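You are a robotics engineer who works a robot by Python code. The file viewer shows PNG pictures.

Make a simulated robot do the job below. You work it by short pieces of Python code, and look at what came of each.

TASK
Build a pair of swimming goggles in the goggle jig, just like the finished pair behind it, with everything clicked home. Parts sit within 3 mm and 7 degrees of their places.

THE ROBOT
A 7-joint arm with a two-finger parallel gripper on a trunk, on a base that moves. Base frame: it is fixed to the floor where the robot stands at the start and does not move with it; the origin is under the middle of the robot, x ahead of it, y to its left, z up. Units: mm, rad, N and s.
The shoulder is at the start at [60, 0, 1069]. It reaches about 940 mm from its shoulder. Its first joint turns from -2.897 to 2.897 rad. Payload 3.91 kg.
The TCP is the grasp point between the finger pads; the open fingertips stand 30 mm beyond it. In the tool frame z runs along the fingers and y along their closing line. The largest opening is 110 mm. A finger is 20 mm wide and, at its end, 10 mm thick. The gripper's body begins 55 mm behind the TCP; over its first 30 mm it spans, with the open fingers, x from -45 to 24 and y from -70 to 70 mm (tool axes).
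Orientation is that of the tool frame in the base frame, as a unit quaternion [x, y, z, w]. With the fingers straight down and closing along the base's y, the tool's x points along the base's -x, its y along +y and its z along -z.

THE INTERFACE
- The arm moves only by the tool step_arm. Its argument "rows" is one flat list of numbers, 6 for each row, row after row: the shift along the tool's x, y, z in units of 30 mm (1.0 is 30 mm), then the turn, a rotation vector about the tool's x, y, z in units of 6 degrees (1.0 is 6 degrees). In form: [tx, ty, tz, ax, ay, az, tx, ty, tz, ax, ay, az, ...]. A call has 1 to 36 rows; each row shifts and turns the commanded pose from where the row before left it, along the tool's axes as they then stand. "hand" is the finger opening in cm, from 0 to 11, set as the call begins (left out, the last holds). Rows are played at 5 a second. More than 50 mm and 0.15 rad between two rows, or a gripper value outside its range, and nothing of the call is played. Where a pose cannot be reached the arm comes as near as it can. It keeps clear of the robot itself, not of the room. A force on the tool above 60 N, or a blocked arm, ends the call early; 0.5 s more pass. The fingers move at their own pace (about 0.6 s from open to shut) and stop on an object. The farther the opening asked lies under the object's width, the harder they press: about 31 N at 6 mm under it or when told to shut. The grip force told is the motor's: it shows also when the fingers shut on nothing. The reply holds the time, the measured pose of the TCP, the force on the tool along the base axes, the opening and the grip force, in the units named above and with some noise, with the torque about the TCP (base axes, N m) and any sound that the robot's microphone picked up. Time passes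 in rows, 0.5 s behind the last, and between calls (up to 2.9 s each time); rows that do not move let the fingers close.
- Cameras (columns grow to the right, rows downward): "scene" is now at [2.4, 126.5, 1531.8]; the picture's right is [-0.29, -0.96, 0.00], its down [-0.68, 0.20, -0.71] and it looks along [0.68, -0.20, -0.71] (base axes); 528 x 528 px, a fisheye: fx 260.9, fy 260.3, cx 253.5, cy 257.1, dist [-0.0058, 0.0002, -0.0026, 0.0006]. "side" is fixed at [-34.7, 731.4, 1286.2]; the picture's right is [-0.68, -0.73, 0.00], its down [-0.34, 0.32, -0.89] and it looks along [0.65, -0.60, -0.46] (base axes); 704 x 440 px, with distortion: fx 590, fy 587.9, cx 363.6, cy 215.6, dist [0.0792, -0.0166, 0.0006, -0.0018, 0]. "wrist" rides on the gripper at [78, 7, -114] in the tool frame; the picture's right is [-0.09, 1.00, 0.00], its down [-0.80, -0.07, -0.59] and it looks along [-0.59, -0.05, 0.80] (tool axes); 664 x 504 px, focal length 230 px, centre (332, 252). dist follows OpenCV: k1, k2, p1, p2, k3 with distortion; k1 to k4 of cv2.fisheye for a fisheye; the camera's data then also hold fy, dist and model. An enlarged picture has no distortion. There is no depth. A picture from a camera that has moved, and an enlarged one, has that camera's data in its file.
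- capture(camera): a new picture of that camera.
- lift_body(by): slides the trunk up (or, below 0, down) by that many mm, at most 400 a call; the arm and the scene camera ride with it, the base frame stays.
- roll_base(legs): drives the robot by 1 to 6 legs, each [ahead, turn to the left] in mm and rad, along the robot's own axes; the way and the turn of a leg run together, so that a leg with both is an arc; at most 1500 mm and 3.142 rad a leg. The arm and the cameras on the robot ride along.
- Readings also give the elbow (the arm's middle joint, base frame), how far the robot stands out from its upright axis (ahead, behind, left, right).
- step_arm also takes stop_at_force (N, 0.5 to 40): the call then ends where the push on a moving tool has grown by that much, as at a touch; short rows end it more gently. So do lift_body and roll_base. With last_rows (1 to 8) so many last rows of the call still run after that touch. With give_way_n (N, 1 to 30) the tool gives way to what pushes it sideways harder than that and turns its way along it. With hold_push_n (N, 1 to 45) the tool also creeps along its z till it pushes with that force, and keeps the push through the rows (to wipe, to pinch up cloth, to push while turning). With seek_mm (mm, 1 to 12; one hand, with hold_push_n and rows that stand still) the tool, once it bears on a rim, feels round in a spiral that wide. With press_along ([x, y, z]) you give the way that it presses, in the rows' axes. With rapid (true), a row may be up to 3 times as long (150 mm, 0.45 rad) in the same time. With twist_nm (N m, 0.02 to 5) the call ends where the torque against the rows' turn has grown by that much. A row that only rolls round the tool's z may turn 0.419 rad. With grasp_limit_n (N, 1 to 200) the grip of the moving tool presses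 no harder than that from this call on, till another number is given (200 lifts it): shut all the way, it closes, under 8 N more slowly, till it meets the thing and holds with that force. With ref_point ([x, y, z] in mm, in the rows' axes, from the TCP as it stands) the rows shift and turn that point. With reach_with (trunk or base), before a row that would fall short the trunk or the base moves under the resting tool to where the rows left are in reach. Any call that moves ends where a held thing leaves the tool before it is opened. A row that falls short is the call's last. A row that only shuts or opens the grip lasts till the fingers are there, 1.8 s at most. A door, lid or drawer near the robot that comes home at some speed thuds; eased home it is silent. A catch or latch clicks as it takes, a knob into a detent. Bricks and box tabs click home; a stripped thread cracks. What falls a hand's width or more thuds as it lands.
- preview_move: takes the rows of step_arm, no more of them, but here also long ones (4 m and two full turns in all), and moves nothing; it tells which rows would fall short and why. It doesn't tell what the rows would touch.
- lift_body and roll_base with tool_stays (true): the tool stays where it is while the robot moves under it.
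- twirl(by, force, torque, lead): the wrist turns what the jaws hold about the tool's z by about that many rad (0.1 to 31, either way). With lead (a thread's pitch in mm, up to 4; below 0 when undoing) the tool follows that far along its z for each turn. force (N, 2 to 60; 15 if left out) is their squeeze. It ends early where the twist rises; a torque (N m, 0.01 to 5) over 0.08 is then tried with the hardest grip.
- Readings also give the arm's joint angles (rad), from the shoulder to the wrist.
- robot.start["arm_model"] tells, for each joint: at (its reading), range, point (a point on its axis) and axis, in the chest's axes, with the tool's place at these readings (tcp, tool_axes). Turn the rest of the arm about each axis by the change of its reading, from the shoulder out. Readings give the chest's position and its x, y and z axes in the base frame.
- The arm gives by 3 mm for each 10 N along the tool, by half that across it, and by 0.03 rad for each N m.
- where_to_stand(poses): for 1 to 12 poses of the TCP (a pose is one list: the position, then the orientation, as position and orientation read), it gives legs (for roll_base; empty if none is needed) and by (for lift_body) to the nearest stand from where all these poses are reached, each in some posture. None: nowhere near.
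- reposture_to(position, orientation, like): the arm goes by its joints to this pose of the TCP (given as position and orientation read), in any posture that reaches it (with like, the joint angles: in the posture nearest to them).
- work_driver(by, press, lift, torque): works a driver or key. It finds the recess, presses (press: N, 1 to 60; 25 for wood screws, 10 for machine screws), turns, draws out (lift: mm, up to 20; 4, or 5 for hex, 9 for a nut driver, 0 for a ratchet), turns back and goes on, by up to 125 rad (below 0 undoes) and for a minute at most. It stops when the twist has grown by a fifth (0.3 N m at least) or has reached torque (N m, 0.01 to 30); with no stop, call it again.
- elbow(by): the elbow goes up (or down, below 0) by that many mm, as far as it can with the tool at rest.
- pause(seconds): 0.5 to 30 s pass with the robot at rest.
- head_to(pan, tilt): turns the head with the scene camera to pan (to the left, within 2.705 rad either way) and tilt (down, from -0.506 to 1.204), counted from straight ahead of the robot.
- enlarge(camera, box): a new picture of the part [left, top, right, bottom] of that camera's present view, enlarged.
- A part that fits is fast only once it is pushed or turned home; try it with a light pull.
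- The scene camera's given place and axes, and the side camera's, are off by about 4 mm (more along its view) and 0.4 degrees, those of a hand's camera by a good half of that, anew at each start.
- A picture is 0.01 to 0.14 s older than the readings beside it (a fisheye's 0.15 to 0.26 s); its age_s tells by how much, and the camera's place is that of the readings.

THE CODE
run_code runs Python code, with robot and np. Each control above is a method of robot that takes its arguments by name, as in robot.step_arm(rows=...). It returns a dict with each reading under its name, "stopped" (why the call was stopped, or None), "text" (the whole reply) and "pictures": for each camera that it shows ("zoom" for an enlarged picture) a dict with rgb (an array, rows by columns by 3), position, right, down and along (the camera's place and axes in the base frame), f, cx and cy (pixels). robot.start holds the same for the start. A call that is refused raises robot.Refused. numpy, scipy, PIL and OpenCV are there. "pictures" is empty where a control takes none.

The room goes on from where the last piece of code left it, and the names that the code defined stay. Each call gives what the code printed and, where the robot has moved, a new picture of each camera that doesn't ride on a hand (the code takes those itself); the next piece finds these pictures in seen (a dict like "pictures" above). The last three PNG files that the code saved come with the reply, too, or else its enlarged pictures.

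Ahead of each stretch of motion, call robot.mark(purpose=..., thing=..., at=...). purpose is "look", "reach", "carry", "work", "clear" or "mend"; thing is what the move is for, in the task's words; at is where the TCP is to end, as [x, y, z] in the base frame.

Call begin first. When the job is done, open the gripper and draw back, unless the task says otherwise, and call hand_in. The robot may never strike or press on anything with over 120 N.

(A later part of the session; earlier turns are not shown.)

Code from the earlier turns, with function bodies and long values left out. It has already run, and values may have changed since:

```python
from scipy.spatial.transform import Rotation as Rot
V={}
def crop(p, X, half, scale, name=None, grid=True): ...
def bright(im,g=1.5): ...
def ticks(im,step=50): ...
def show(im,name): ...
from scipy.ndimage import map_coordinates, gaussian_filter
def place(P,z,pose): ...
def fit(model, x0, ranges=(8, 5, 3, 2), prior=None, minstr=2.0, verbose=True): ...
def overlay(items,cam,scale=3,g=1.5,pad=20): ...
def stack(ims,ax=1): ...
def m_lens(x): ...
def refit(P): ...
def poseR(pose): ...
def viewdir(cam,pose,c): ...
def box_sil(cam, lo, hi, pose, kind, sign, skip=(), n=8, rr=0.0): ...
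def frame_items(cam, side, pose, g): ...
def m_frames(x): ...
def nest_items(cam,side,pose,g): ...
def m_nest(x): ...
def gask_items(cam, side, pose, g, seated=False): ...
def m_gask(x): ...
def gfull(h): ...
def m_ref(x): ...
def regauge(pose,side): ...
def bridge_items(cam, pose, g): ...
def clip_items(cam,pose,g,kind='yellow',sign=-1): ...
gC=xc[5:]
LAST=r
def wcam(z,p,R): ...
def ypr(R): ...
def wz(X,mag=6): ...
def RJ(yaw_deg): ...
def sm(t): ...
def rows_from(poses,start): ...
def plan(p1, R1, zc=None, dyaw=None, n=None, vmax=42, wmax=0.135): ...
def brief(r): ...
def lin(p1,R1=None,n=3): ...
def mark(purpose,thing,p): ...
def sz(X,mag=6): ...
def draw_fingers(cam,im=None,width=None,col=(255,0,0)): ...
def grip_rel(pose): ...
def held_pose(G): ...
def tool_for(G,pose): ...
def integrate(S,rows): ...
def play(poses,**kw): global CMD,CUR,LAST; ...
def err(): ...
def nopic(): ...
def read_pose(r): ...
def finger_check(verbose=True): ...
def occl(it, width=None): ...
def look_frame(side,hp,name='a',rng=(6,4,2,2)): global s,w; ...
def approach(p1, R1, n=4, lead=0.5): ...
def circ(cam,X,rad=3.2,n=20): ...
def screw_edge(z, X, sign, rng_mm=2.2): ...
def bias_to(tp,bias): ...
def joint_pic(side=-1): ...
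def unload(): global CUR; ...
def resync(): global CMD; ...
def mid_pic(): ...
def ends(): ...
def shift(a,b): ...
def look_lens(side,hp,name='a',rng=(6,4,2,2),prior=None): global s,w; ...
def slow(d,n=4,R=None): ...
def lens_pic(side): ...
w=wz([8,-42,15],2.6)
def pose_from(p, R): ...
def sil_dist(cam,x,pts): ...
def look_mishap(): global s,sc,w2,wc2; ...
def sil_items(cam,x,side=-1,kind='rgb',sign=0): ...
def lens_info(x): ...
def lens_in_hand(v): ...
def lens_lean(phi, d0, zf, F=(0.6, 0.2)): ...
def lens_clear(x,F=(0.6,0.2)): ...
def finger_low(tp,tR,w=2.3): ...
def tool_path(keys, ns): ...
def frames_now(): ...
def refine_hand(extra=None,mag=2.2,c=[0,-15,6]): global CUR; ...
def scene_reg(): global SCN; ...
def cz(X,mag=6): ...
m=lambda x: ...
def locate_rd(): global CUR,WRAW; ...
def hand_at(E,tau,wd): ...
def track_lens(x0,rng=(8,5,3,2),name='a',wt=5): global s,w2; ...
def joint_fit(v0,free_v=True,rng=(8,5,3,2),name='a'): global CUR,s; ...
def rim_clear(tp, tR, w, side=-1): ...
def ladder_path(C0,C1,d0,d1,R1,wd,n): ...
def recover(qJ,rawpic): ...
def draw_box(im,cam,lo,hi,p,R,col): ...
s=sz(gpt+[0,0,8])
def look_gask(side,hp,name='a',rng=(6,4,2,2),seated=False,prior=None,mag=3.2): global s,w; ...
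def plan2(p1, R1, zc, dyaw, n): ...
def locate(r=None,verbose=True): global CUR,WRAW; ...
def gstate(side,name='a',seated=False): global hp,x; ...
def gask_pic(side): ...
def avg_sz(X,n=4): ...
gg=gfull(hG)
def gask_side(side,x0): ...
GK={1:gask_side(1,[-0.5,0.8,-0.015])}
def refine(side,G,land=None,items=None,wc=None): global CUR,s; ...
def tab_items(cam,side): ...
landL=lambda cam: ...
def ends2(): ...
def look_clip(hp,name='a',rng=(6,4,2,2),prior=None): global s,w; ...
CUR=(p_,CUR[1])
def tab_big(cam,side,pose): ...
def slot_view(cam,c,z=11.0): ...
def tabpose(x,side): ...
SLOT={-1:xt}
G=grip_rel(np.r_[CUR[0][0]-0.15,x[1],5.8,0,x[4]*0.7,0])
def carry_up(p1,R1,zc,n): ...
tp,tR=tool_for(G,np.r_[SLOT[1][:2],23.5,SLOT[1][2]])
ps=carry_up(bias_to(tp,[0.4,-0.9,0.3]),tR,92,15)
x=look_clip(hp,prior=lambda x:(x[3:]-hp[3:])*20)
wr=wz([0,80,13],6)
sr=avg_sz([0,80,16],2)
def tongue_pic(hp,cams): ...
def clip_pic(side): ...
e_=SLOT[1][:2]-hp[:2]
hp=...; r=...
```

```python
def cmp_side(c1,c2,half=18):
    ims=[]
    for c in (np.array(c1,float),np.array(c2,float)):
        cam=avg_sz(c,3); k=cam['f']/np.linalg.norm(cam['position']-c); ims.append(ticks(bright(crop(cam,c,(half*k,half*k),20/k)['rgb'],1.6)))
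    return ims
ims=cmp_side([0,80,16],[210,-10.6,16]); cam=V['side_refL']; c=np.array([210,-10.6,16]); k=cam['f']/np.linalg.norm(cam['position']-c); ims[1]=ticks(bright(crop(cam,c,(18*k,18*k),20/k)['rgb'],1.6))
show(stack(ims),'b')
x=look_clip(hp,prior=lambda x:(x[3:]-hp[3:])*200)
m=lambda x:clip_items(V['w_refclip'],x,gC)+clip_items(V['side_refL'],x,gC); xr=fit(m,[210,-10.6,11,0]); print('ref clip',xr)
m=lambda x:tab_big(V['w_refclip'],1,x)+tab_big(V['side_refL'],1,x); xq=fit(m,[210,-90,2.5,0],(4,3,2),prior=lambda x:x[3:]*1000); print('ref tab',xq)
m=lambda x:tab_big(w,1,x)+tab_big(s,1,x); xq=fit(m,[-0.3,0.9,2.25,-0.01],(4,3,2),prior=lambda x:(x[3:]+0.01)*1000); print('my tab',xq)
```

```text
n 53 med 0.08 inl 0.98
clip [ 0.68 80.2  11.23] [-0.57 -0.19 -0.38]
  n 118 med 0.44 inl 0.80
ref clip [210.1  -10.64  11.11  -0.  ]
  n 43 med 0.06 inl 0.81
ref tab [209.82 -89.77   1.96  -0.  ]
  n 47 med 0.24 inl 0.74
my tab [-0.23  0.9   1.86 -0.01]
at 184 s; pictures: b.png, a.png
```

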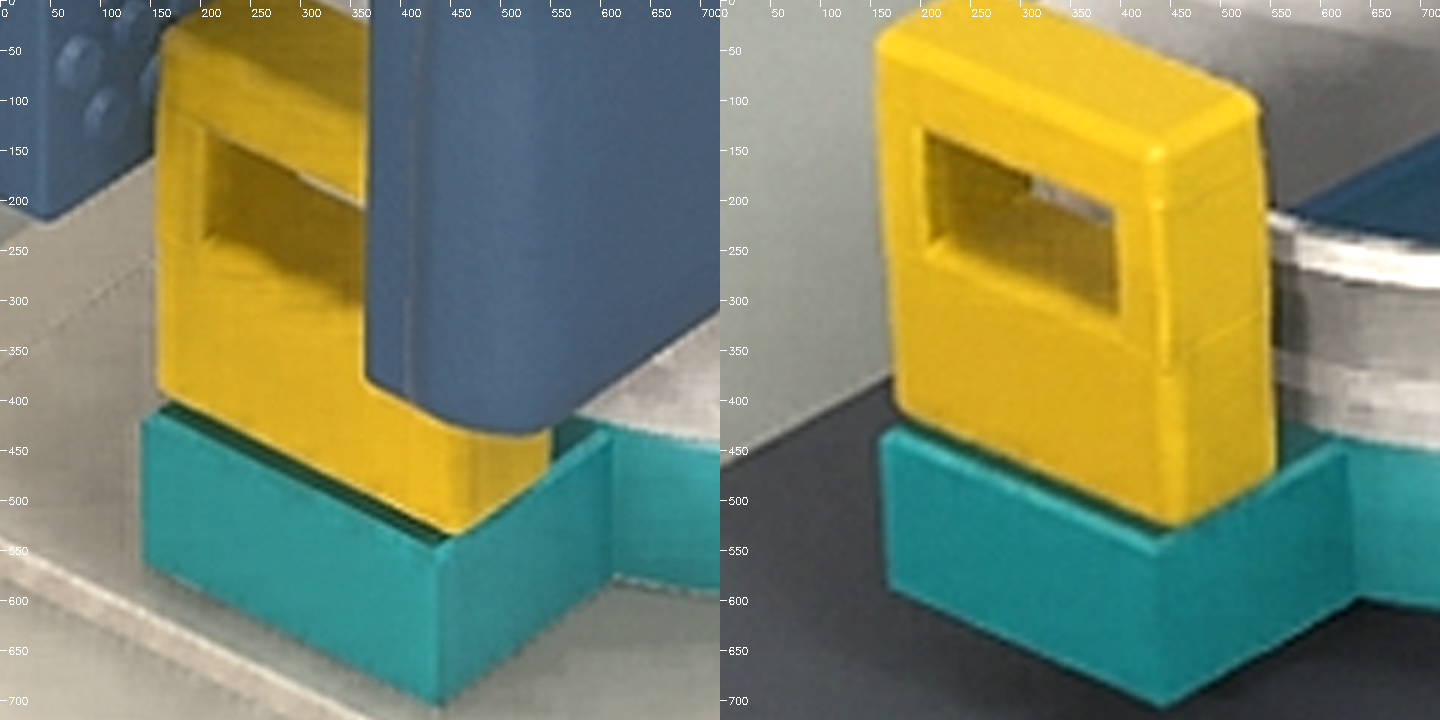

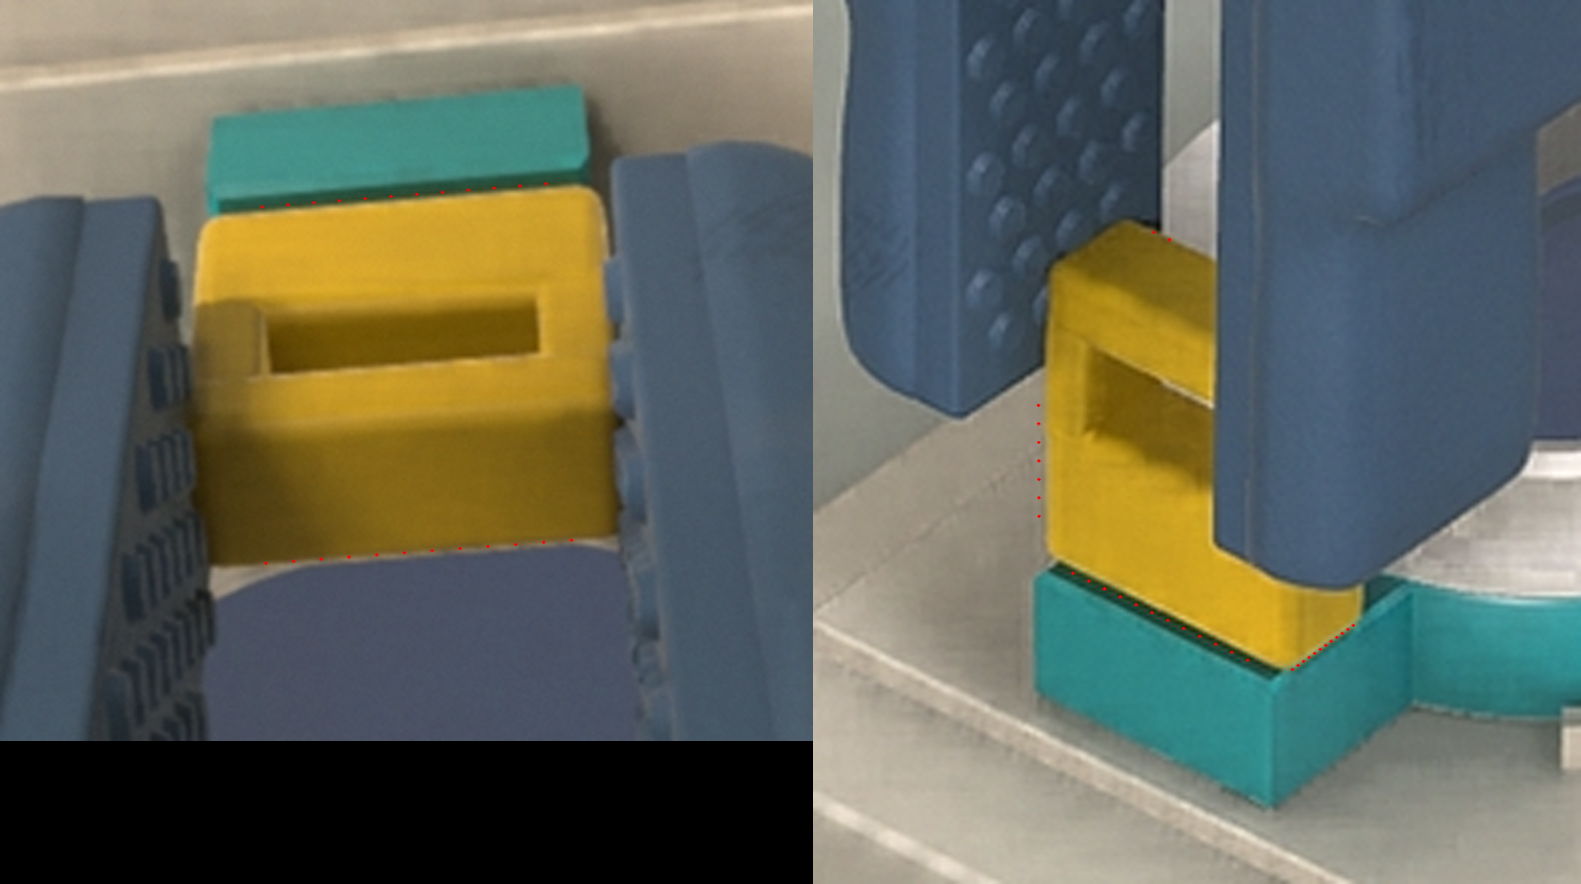

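```python
def ends3(): return [crop(sz(c),c,(50,40),4) for c in ([0,82,5],[0,-12,7])]
e0=ends3(); g0=clip_pic(1); P_seat=CUR[0].copy()
mark('work','left strap clip',CUR[0]+[0,0,1.2])
r=play(slow([0,0,4.9],3)); locate(); err(); e1=ends3(); g1=clip_pic(1)
print([shift(a_,b_) for a_,b_ in zip(e0,e1)])
mark('work','left strap clip',P_seat)
r=play(slow([0,0,-3.3],3)); locate(); err(); e2=ends3()
print([shift(a_,b_) for a_,b_ in zip(e0,e2)])
show(g1,'a'); show(clip_pic(1),'b')
```

```text
time: 184.5 | position: [495.7, 246.9, 814.5] | contact_force: [-0.2, -0.1, 0.2] | torque: [-0.01, -0.01, 0.03] | width: 18.8 | finger_force: 30.9 | joints allow a turn about the tool's z of: [2.094, -6.109]
screws ['j0', 'j1', 'r0', 'l2', 'l3'] rms px 0.16 
 TCP [ 0.28 81.52 57.03] ypr [-90.56   0.98  -0.33] 
 vs reading [0.19 0.88 0.23] [ 0.03  0.06 -0.03] sd [0.07 0.11 0.15] [0.1  0.05 0.01]
 actual-cmd [ 1.46 -1.19 -1.02] [-0.2  -0.11 -0.1 ] q [-0.733, 0.742, -0.37, 2.084, 0.677, 0.422, 1.407] chest [70.6, 4.1, 1069.6]
[(np.float64(0.0), np.float64(1.04), 1.0), (np.float64(0.0), np.float64(0.0), 1.0)]
time: 185.2 | position: [495.6, 247.4, 812.7] | contact_force: [0.5, 0.4, 3.9] | torque: [-0.16, 0.03, 0.0] | width: 18.8 | finger_force: 31.7 | joints allow a turn about the tool's z of: [2.094, -6.109]
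screws ['j0', 'j1', 'r0', 'l2', 'l3'] rms px 0.17 
 TCP [ 0.23 81.76 55.94] ypr [-90.56   0.86  -0.35] 
 vs reading [0.17 0.61 0.94] [-0.01 -0.04 -0.04] sd [0.07 0.11 0.15] [0.1  0.05 0.01]
 actual-cmd [ 1.41 -0.96  1.19] [-0.2  -0.24 -0.11] q [-0.735, 0.745, -0.37, 2.082, 0.675, 0.422, 1.41] chest [70.5, 4.1, 1069.8]
[(np.float64(0.07), np.float64(0.0), 1.0), (np.float64(0.0), np.float64(0.0), 1.0)]
at 185 s; pictures: scene, side, a.png, b.png
```

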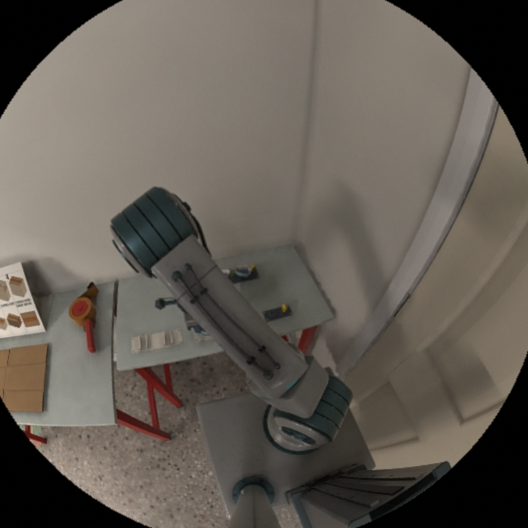

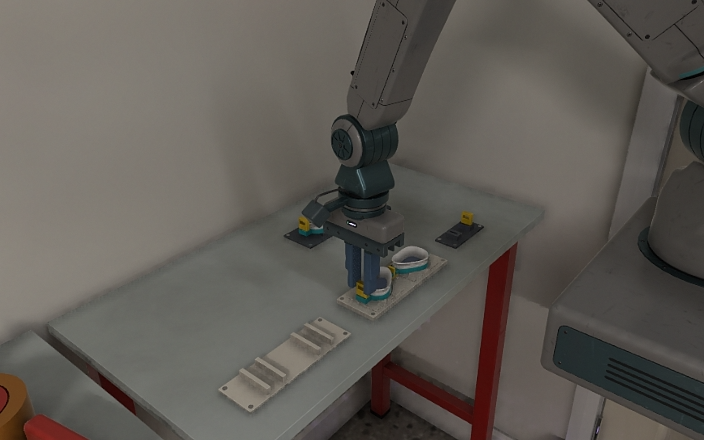

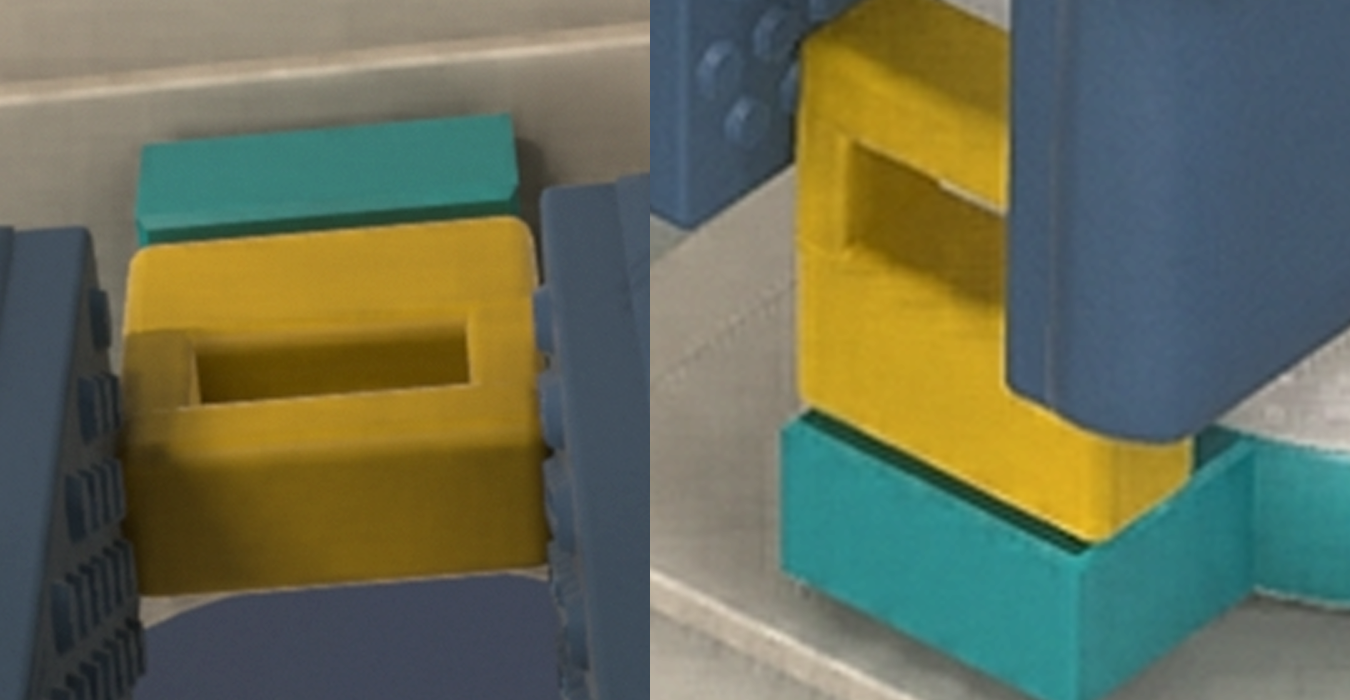

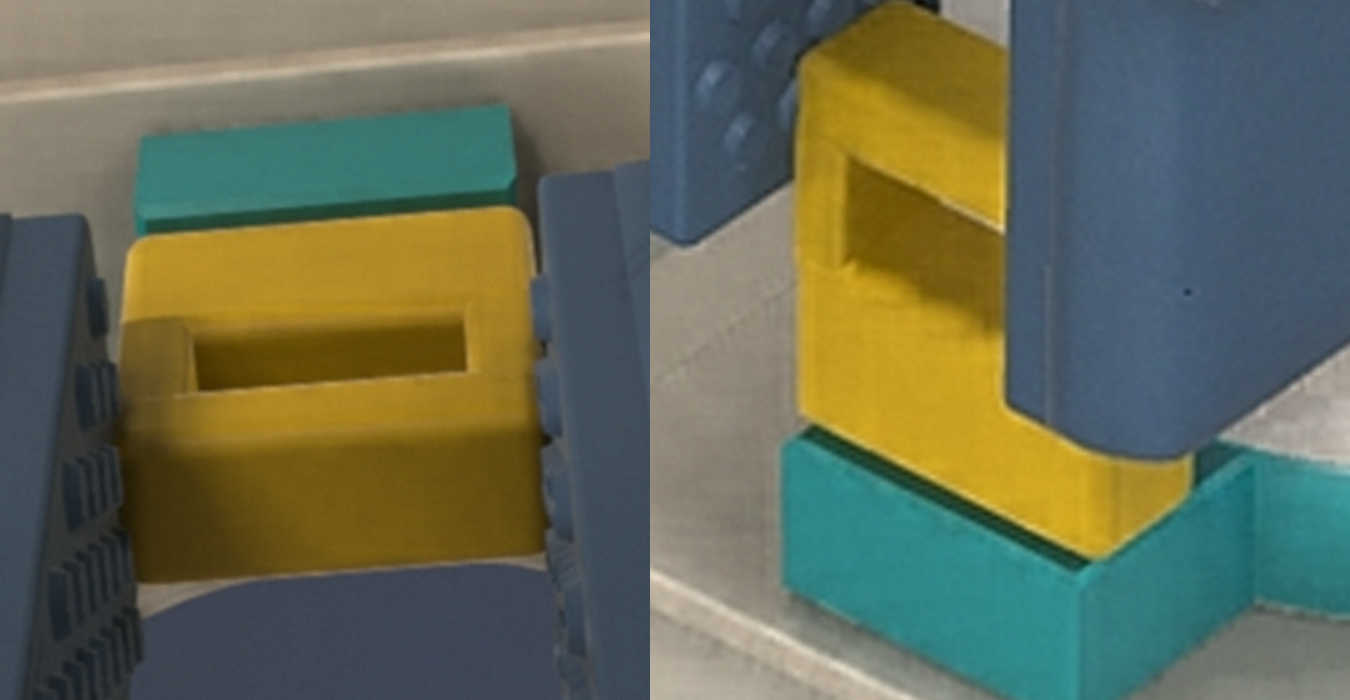

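```python
mark('clear','left strap clip',CUR[0]+[0,0,22]); p_=CUR[0].copy()
play([(p_+[0,0,0.6],CUR[1])]*2,hand=3.5); CUR=(p_,CUR[1])
cl=np.array([-0.2,-222.0,5.8,0]); gp=np.array([-0.2,-223.6,50.2])
mark('reach','right strap clip',gp)
if LAST['width']>31 and LAST['stopped'] is None:
    ps=plan(gp+[0.5,0,15],RJ(-90),zc=80,n=11); print([np.round(p_,0) for p_,_ in ps[:5]])
    play(ps); locate(); err(); x=look_clip(np.r_[cl,0,0],prior=lambda x:x[3:]*20); cl=x
    GK[-1]=gask_side(-1,[-0.3,0.2,0.007]); GK[1]=gask_side(1,[-0.3,0.8,-0.01])
    gp=np.array([cl[0],cl[1]-1.5,50.2])
    if np.linalg.norm(gp[:2]-[-0.2,-223.5])<1.5:
        play(approach(gp,RJ(-90),4,0.6)); locate(); err()
        if abs(CUR[0][0]-gp[0])<0.9 and abs(CUR[0][2]-gp[2])<1.5:
            play([CUR]*2,hand=1.2); locate(); x=look_clip(cl,'b',prior=lambda x:x[3:]*20)
```

```text
time: 186.4 | position: [496.6, 246.4, 813.1] | contact_force: [-0.4, -0.5, 0.3] | torque: [0.0, -0.01, 0.0] | width: 34.7 | finger_force: 0.1 | joints allow a turn about the tool's z of: [2.094, -6.109]
[array([ 0., 82., 58.]), array([ 0., 82., 65.]), array([ 0., 75., 72.]), array([ 0., 56., 78.]), array([ 0., 29., 80.])]
time: 189.6 | position: [538.4, -56.3, 820.3] | contact_force: [0.5, 0.3, 0.5] | torque: [0.03, -0.04, 0.01] | width: 34.7 | finger_force: 0.0 | joints allow a turn about the tool's z of: [2.793, -5.236]
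screws ['r2', 'c0', 'c1', 'c2', 'c3'] rms px 0.07 
 TCP [   0.79 -224.34   63.03] ypr [-90.01   0.23  -0.05] 
 vs reading [0.14 1.22 0.42] [-0.    0.05  0.03] sd [0.08 0.12 0.12] [0.1  0.05 0.02]
 actual-cmd [ 0.79 -1.66 -0.32] [-0.21 -0.   -0.15] q [0.031, 0.695, -0.325, 2.145, 0.586, 0.386, 0.737] chest [70.8, 3.9, 1069.7]
  n 137 med 0.17 inl 0.87
clip [  -0.18 -222.09    5.76] [ 0.09 -1.35 -0.07]
  n 303 med 0.19 inl 0.91
gasket -1 [-0.51  0.18] 0.9724858177082395
  n 185 med 0.13 inl 0.96
gasket 1 [-0.08  0.75] -0.509837089170891
time: 190.7 | position: [535.4, -54.7, 806.7] | contact_force: [0.6, -0.1, 0.1] | torque: [0.01, -0.02, 0.0] | width: 34.7 | finger_force: 0.0 | joints allow a turn about the tool's z of: [2.793, -5.411]
screws ['r2', 'c0', 'c1', 'c2'] rms px 0.09 
 TCP [  -0.95 -222.67   50.45] ypr [-89.99   0.23  -0.05] 
 vs reading [1.15 0.89 1.45] [-0.01  0.05  0.05] sd [0.08 0.1  0.15] [0.1  0.06 0.02]
 actual-cmd [ 0.07 -0.74 -0.07] [-0.2   0.23 -0.2 ] q [0.052, 0.721, -0.297, 2.147, 0.604, 0.353, 0.721] chest [70.7, 4.0, 1069.7]
time: 191.5 | position: [535.4, -54.6, 807.2] | contact_force: [0.1, 0.1, 2.1] | mean force: [-0.04, -0.28, 1.28] | torque: [0.01, 0.04, -0.01] | width: 19.0 | finger_force: 31.3 | joints allow a turn about the tool's z of: [2.793, -5.411]
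screws ['r2', 'c0', 'c1'] rms px 0.10 
 TCP [  -0.91 -222.7    50.73] ypr [-90.    -0.2    0.06] 
 vs reading [1.18 0.76 1.22] [ 0.03 -0.04 -0.13] sd [0.1  0.11 0.29] [0.11 0.09 0.02]
  n 66 med 0.12 inl 0.98
clip [  -0.84 -221.81    6.  ] [-0.13 -1.79 -1.33]
at 192 s; pictures: scene, side, a.png, b.png
```

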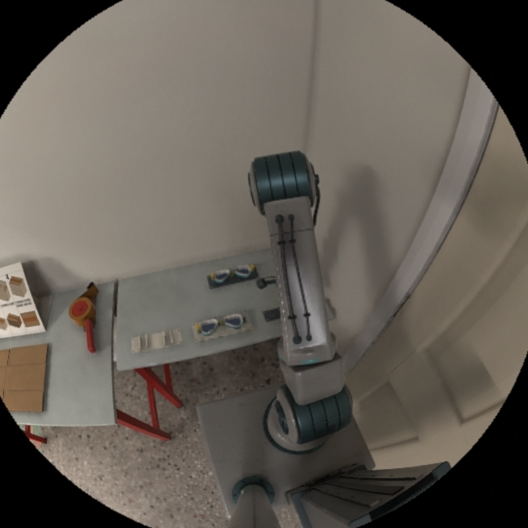

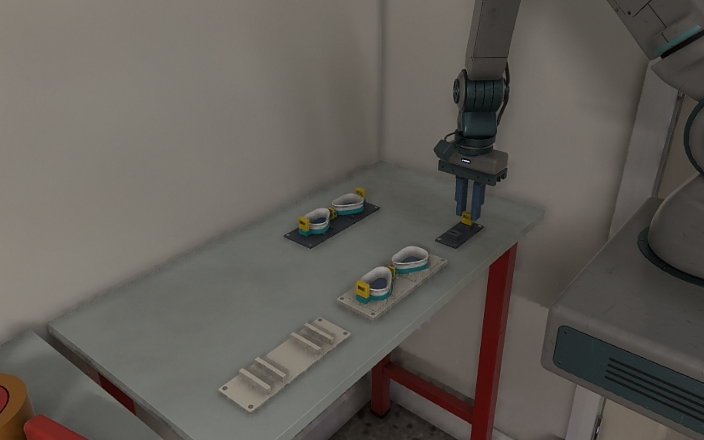

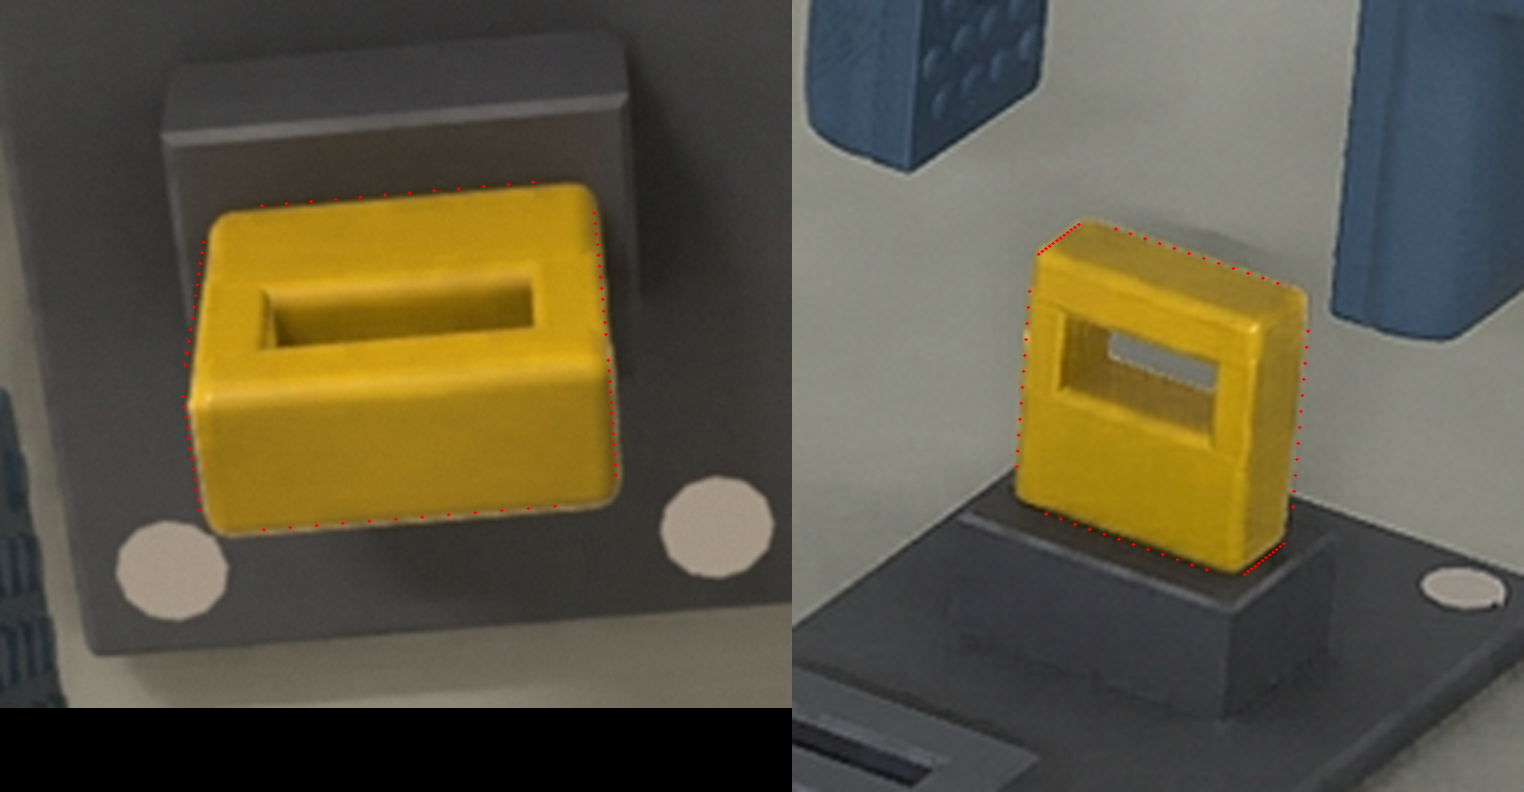

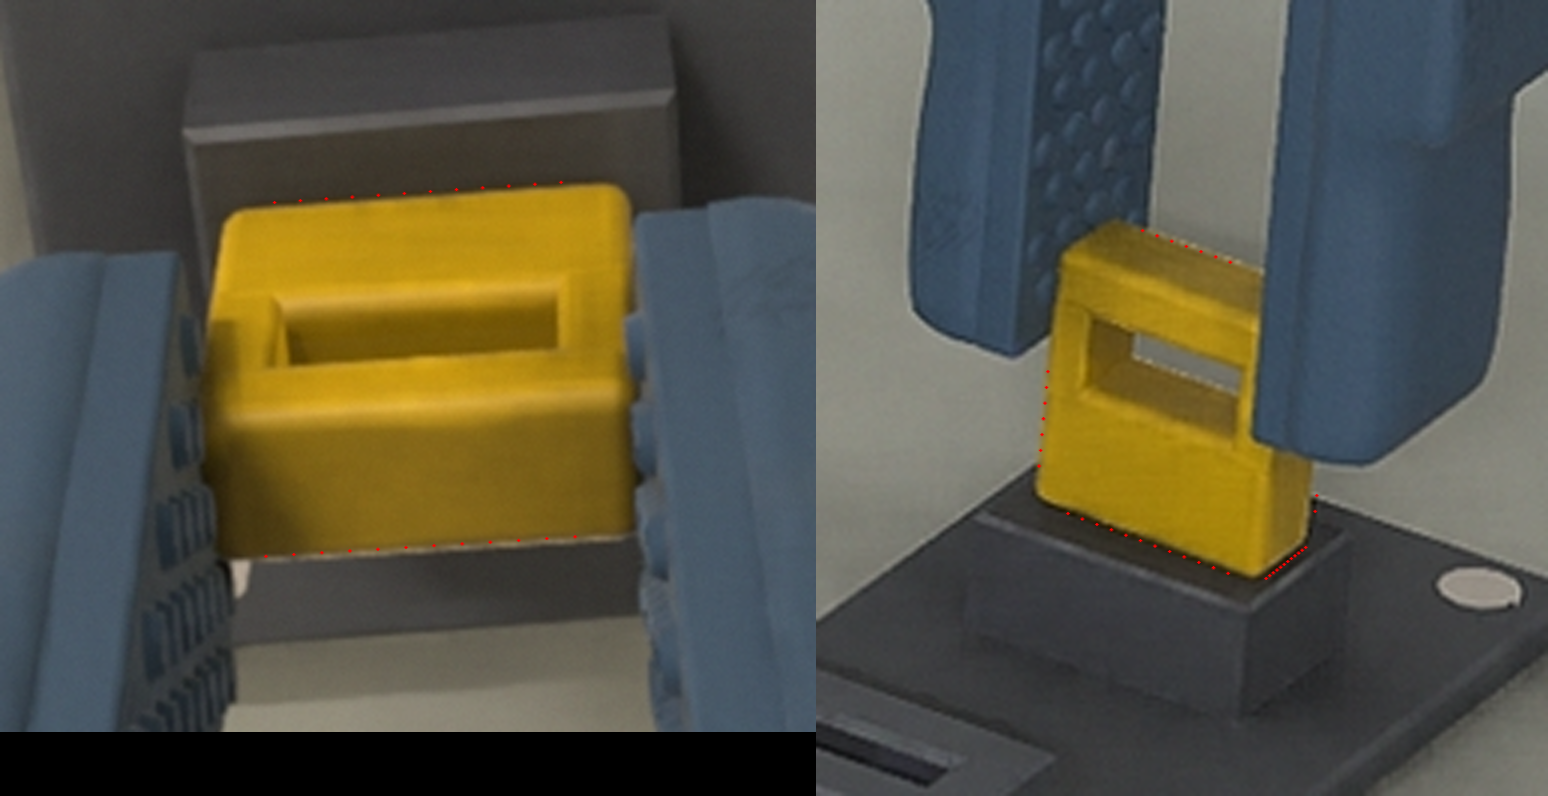

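```python
G=grip_rel(np.r_[CUR[0][0]-0.1,-221.95,5.8,0,np.radians(-0.3),0])
tp,tR=tool_for(G,np.r_[SLOT[-1][:2],24.0,SLOT[-1][2]]); print(tp,ypr(tR))
mark('carry','right strap clip',tp-[0,0,12.7])
ps=carry_up(bias_to(tp,[0.5,-0.6,0.0]),tR,82,12); print([np.round(p_,0) for p_,_ in ps])
play(ps); locate(); err(); hp=held_pose(G); print('clip by grip',hp[:3],np.degrees(hp[3:]))
wr=wz([0,-79,18],6); sr=avg_sz([0,-79,20],2); show(tongue_pic(hp,(wr,sr)),'b'); show(bright(WRAW['rgb'],1.2),'c')
wg=wz([0,-42,20],2.8); xg=fit(lambda x:occl(gask_items(wg,-1,x,gg,True)),GK[-1],(5,3,2)); print('right gasket by wrist',xg[:3],np.degrees(xg[3]),'-> slot',place(np.array([[0,-79.3]]),0,xg))
show(overlay(occl(gask_items(wg,-1,xg,gg,True)),wg,2,g=1.2,pad=60),'a')
```

```text
[  0.51 -79.98  68.92] [-89.3    0.1    0.06]
[array([  -1., -223.,   53.]), array([  -1., -223.,   60.]), array([  -1., -223.,   68.]), array([  -1., -216.,   76.]), array([  -1., -199.,   81.]), array([  -1., -175.,   82.]), array([  -0., -147.,   82.]), array([  -0., -120.,   82.]), array([ -0., -98.,  80.]), array([  0., -83.,  76.]), array([  0., -80.,  71.]), array([  0., -80.,  69.])]
time: 194.2 | position: [517.7, 86.6, 826.6] | contact_force: [0.0, 0.5, -0.9] | torque: [0.02, 0.02, 0.0] | width: 19.0 | finger_force: 30.6 | joints allow a turn about the tool's z of: [2.443, -5.76]
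screws ['r1', 'c1'] rms px 0.01 
 TCP [  0.41 -80.99  69.61] ypr [-89.52   0.28   0.35] 
 vs reading [0.6  0.18 0.71] [ 0.01 -0.04  0.04] sd [0.22 0.27 0.18] [0.11 0.1  0.05]
 actual-cmd [ 0.91 -1.54  0.18] [-0.43 -0.03  0.2 ] q [-0.344, 0.66, -0.346, 2.204, 0.62, 0.377, 1.044] chest [70.7, 4.0, 1069.7]
clip by grip [  0.08 -79.86  24.69] [0.49 0.18 0.29]
  n 161 med 0.43 inl 0.71
right gasket by wrist [-1.17  1.35  9.11] 1.464067311352064 -> slot [[  0.85 -77.92   9.11]]
at 194 s; pictures: scene, side, b.png, c.png, a.png
```

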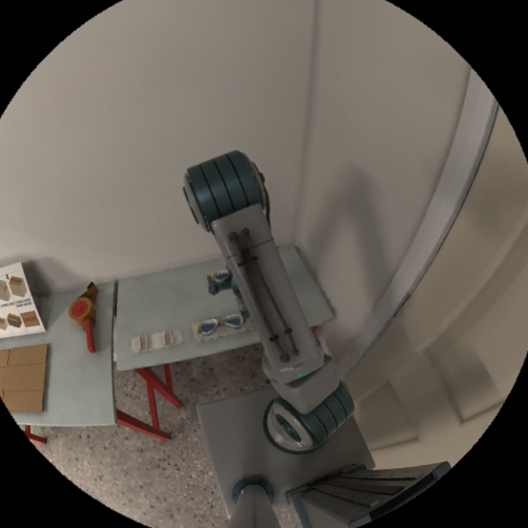

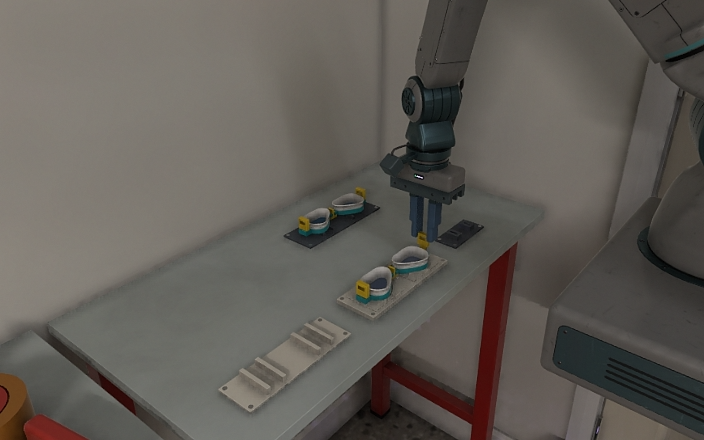

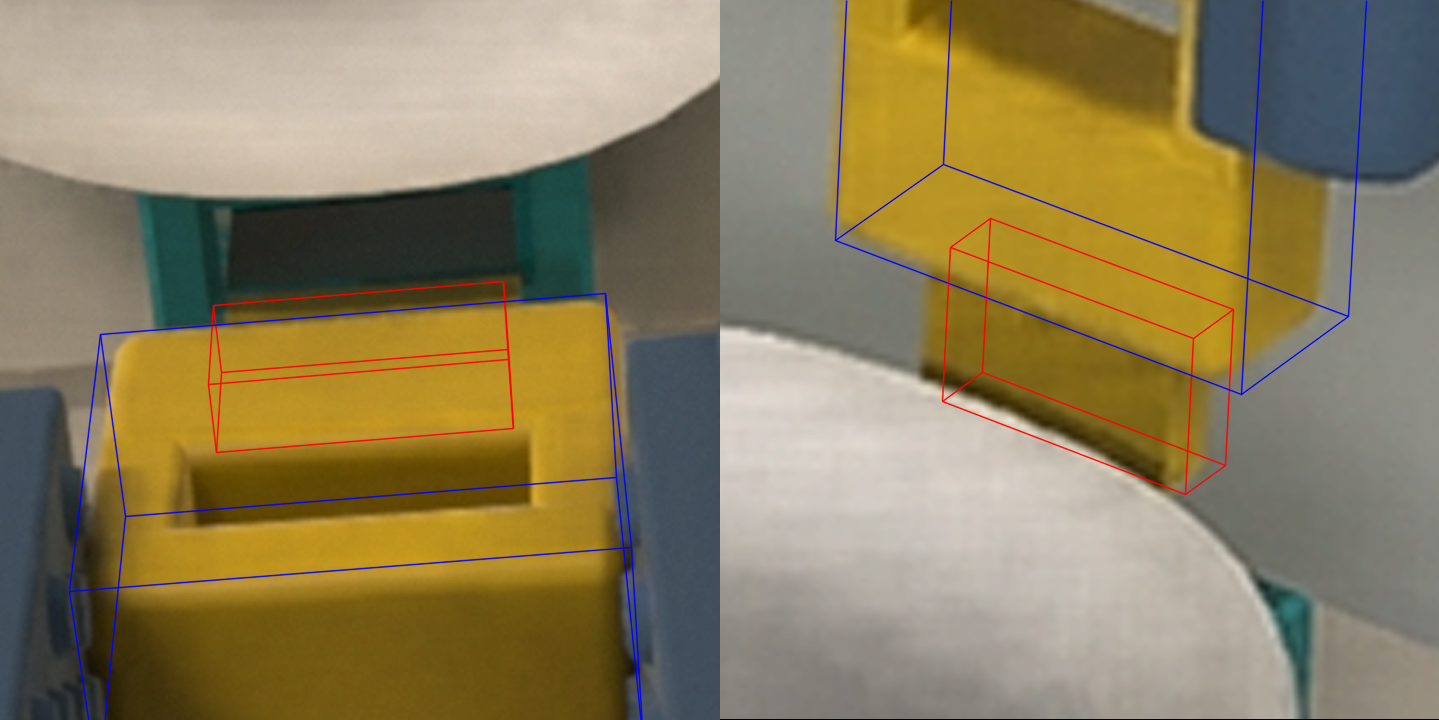

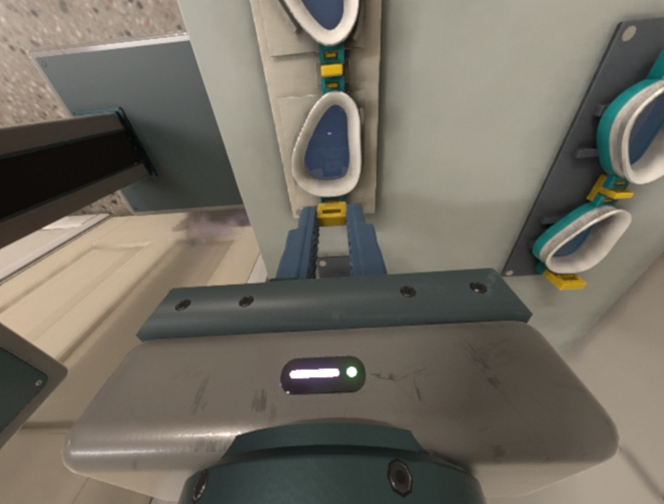

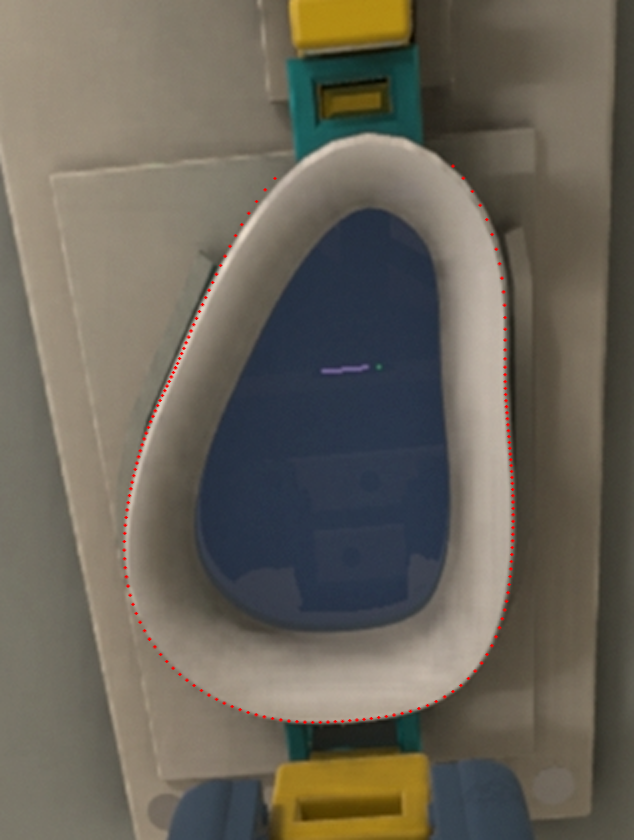

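```python
def seg(cam,pose,a,b,out,kind='yellow',sign=-1,n=10):
    R=poseR(pose); L=np.linspace(a,b,n); t=np.array(b,float)-a; t/=np.linalg.norm(t)
    return (cam,L@R.T+pose[:3],np.tile(R@t,(n,1)),np.tile(R@np.array(out,float),(n,1)),np.ones(n,bool),kind,sign)
for cam in (wr,sr):
    f=gaussian_filter(cam['rgb'].astype(float),(0.7,0.7,0)); cam['_sat']=(f[...,0]-f[...,2])/(f[...,0]+f[...,2]+20)*200
def clip2(x):
    h=x[:6]; t=x[6]; u=x[7]; K=dict(kind='sat')
    return [seg(sr,h,[6+t,1.5+t,-2.5],[6+t,1.5+t,-5],[1,1,0],**K),seg(sr,h,[-6-t,-1.5-t,-4.5],[-6-t,-1.5-t,-6],[-1,-1,0],**K),
            seg(sr,h,[9.7+u,3.7+u,1.5],[9.7+u,3.7+u,19],[1,1,0],n=24,**K),seg(sr,h,[-9.7-u,-3.7-u,1.5],[-9.7-u,-3.7-u,6],[-1,-1,0],**K),
            seg(sr,h,[-10,-3,0.2],[-10,3,0.2],[-1,0,-1],**K),seg(sr,h,[8,-4,21.8],[1,-4,21.8],[0,-1,1],**K),seg(sr,h,[10,-3,21.8],[10,3,21.8],[1,0,1],**K),
            seg(wr,h,[-8,-4.2,21.96],[8,-4.2,21.96],[0,-1,1],**K),seg(wr,h,[-8.6,4.2,0],[-6.8,4.2,0],[0,1,-1],n=5,**K),seg(wr,h,[6.8,4.2,0],[8.6,4.2,0],[0,1,-1],n=5,**K),
            seg(wr,h,[10,3.2,2],[10,3.2,5],[1,0,0],**K),seg(wr,h,[-10,3.2,2],[-10,3.2,12],[-1,0,0],**K)]
xx=fit(clip2,np.r_[hp,0,0],(6,4,2,2),prior=lambda x:np.r_[(x[3]-hp[3])*300,(x[4:6]-hp[4:])*15]); print(xx[:3],np.degrees(xx[3:6]),xx[6:]); print('tip',xx[:3]+poseR(xx[:6])@[0,0,-8])
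show(stack([overlay(clip2(xx),wr,3,pad=25),overlay(clip2(xx),sr,6,pad=20)]),'a'); show(tongue_pic(xx[:6],(wr,sr)),'b'); show(slot_view(wr,[0,-80]),'c')
```

```text
n 87 med 0.16 inl 0.84
[  0.43 -80.3   24.57] [ 0.48 -0.61  0.14] [0.54 0.31]
tip [  0.41 -80.39  16.57]
at 194 s; pictures: a.png, b.png, c.png
```

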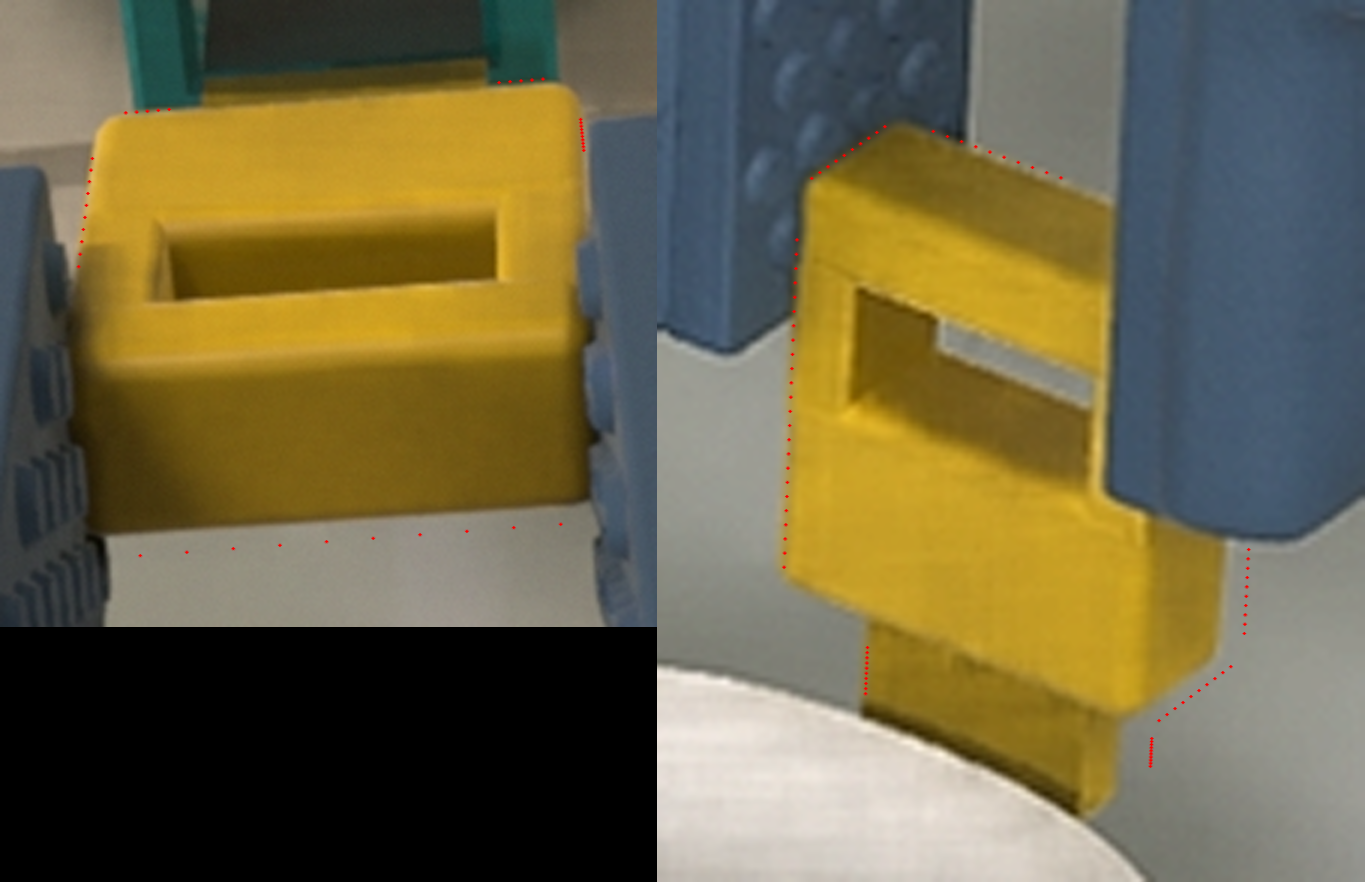

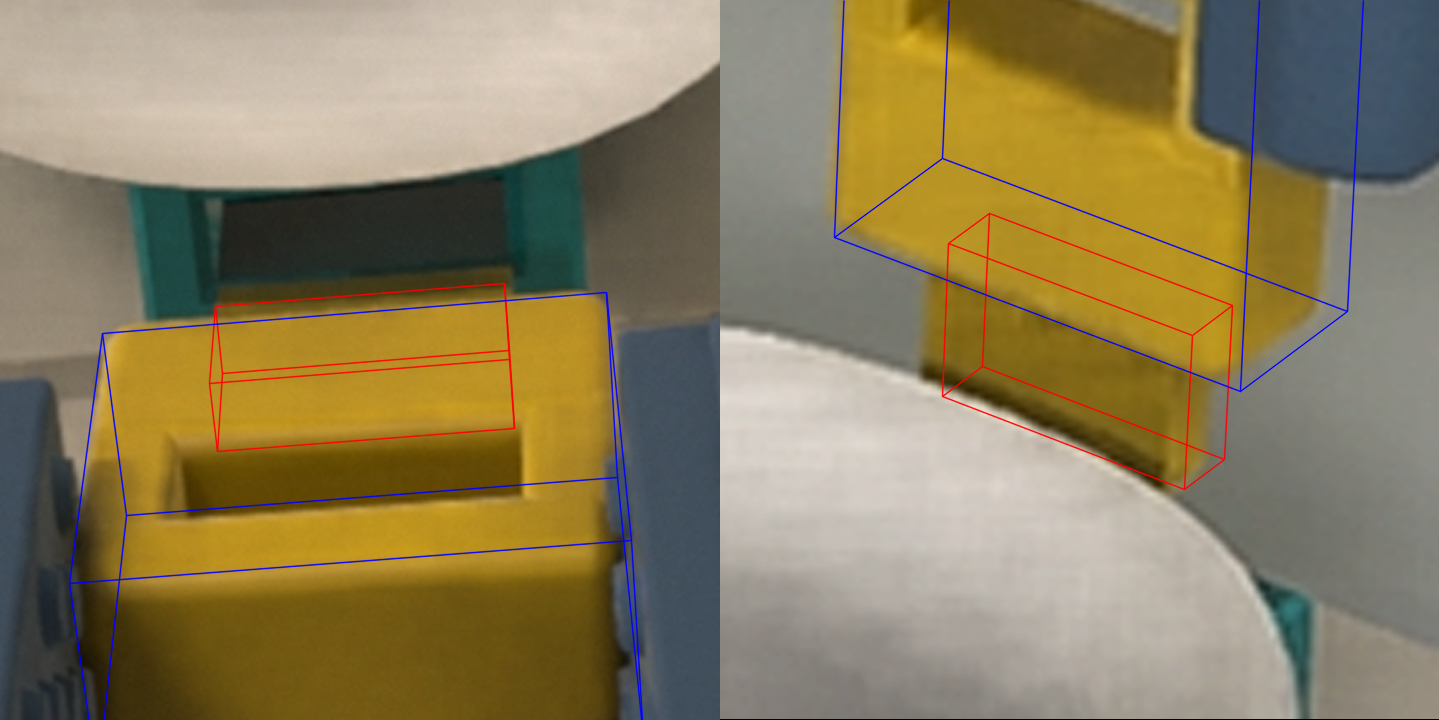

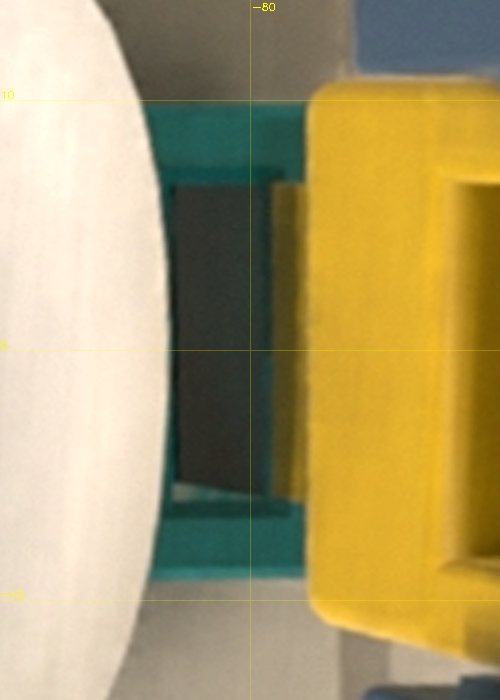

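```python
G=grip_rel(np.r_[0.58,-79.85,24.8,hp[3:]]); SLOT[-1]=np.array([0.33,-78.97,np.radians(0.7)])
r=play(approach(CUR[0]+[-0.25,0.65,-7.2],CUR[1],3,0.5)); locate(); err(); hp=held_pose(G); print('clip by grip',hp[:3],np.degrees(hp[3:]))
show(clip_pic(-1),'a'); e_=SLOT[-1][:2]-hp[:2]
if abs(r['contact_force'][2])<2.5 and np.linalg.norm(e_)<1.1 and hp[2]<18.2:
    mark('work','right strap clip',CUR[0]+[0,0,11.3-hp[2]])
    r=play(approach(CUR[0]+np.r_[0.5*e_,11.3-hp[2]-3.0],CUR[1],4,0.5)); locate(); err(); hp=held_pose(G); print('clip by grip',hp[:3],np.degrees(hp[3:])); show(clip_pic(-1),'b')
```

```text
time: 195.2 | position: [518.0, 87.7, 819.9] | contact_force: [0.0, 0.2, 0.0] | torque: [0.0, 0.01, -0.01] | width: 19.0 | finger_force: 30.8 | joints allow a turn about the tool's z of: [2.443, -5.76]
screws ['r1', 'c1'] rms px 0.01 
 TCP [ -0.2  -79.72  62.2 ] ypr [-89.47   0.28   0.39] 
 vs reading [-0.47  0.4  -0.01] [ 0.02  0.   -0.01] sd [0.21 0.27 0.17] [0.11 0.1  0.06]
 actual-cmd [ 0.52 -0.92 -0.03] [-0.39 -0.02  0.24] q [-0.33, 0.677, -0.326, 2.204, 0.634, 0.358, 1.031] chest [70.7, 4.0, 1069.7]
clip by grip [ -0.07 -78.57  17.38] [0.53 0.19 0.33]
time: 196.2 | position: [517.9, 87.5, 813.8] | contact_force: [0.6, -0.1, 8.0] | torque: [0.01, 0.1, 0.01] | width: 19.0 | finger_force: 30.8 | joints allow a turn about the tool's z of: [2.443, -5.76] | heard: snap
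screws ['r1'] rms px 0.01 
 TCP [  0.36 -79.91  56.34] ypr [-89.61   0.46   0.52] 
 vs reading [0.22 0.4  0.24] [ 0.02 -0.02  0.02] sd [0.63 0.35 0.62] [0.11 0.11 0.1 ]
 actual-cmd [ 0.84 -0.92  3.19] [-0.52  0.16  0.37] q [-0.318, 0.693, -0.314, 2.197, 0.642, 0.349, 1.025] chest [70.4, 3.9, 1069.8]
clip by grip [  0.39 -78.63  11.53] [0.39 0.36 0.46]
at 196 s; pictures: scene, side, a.png, b.png
```

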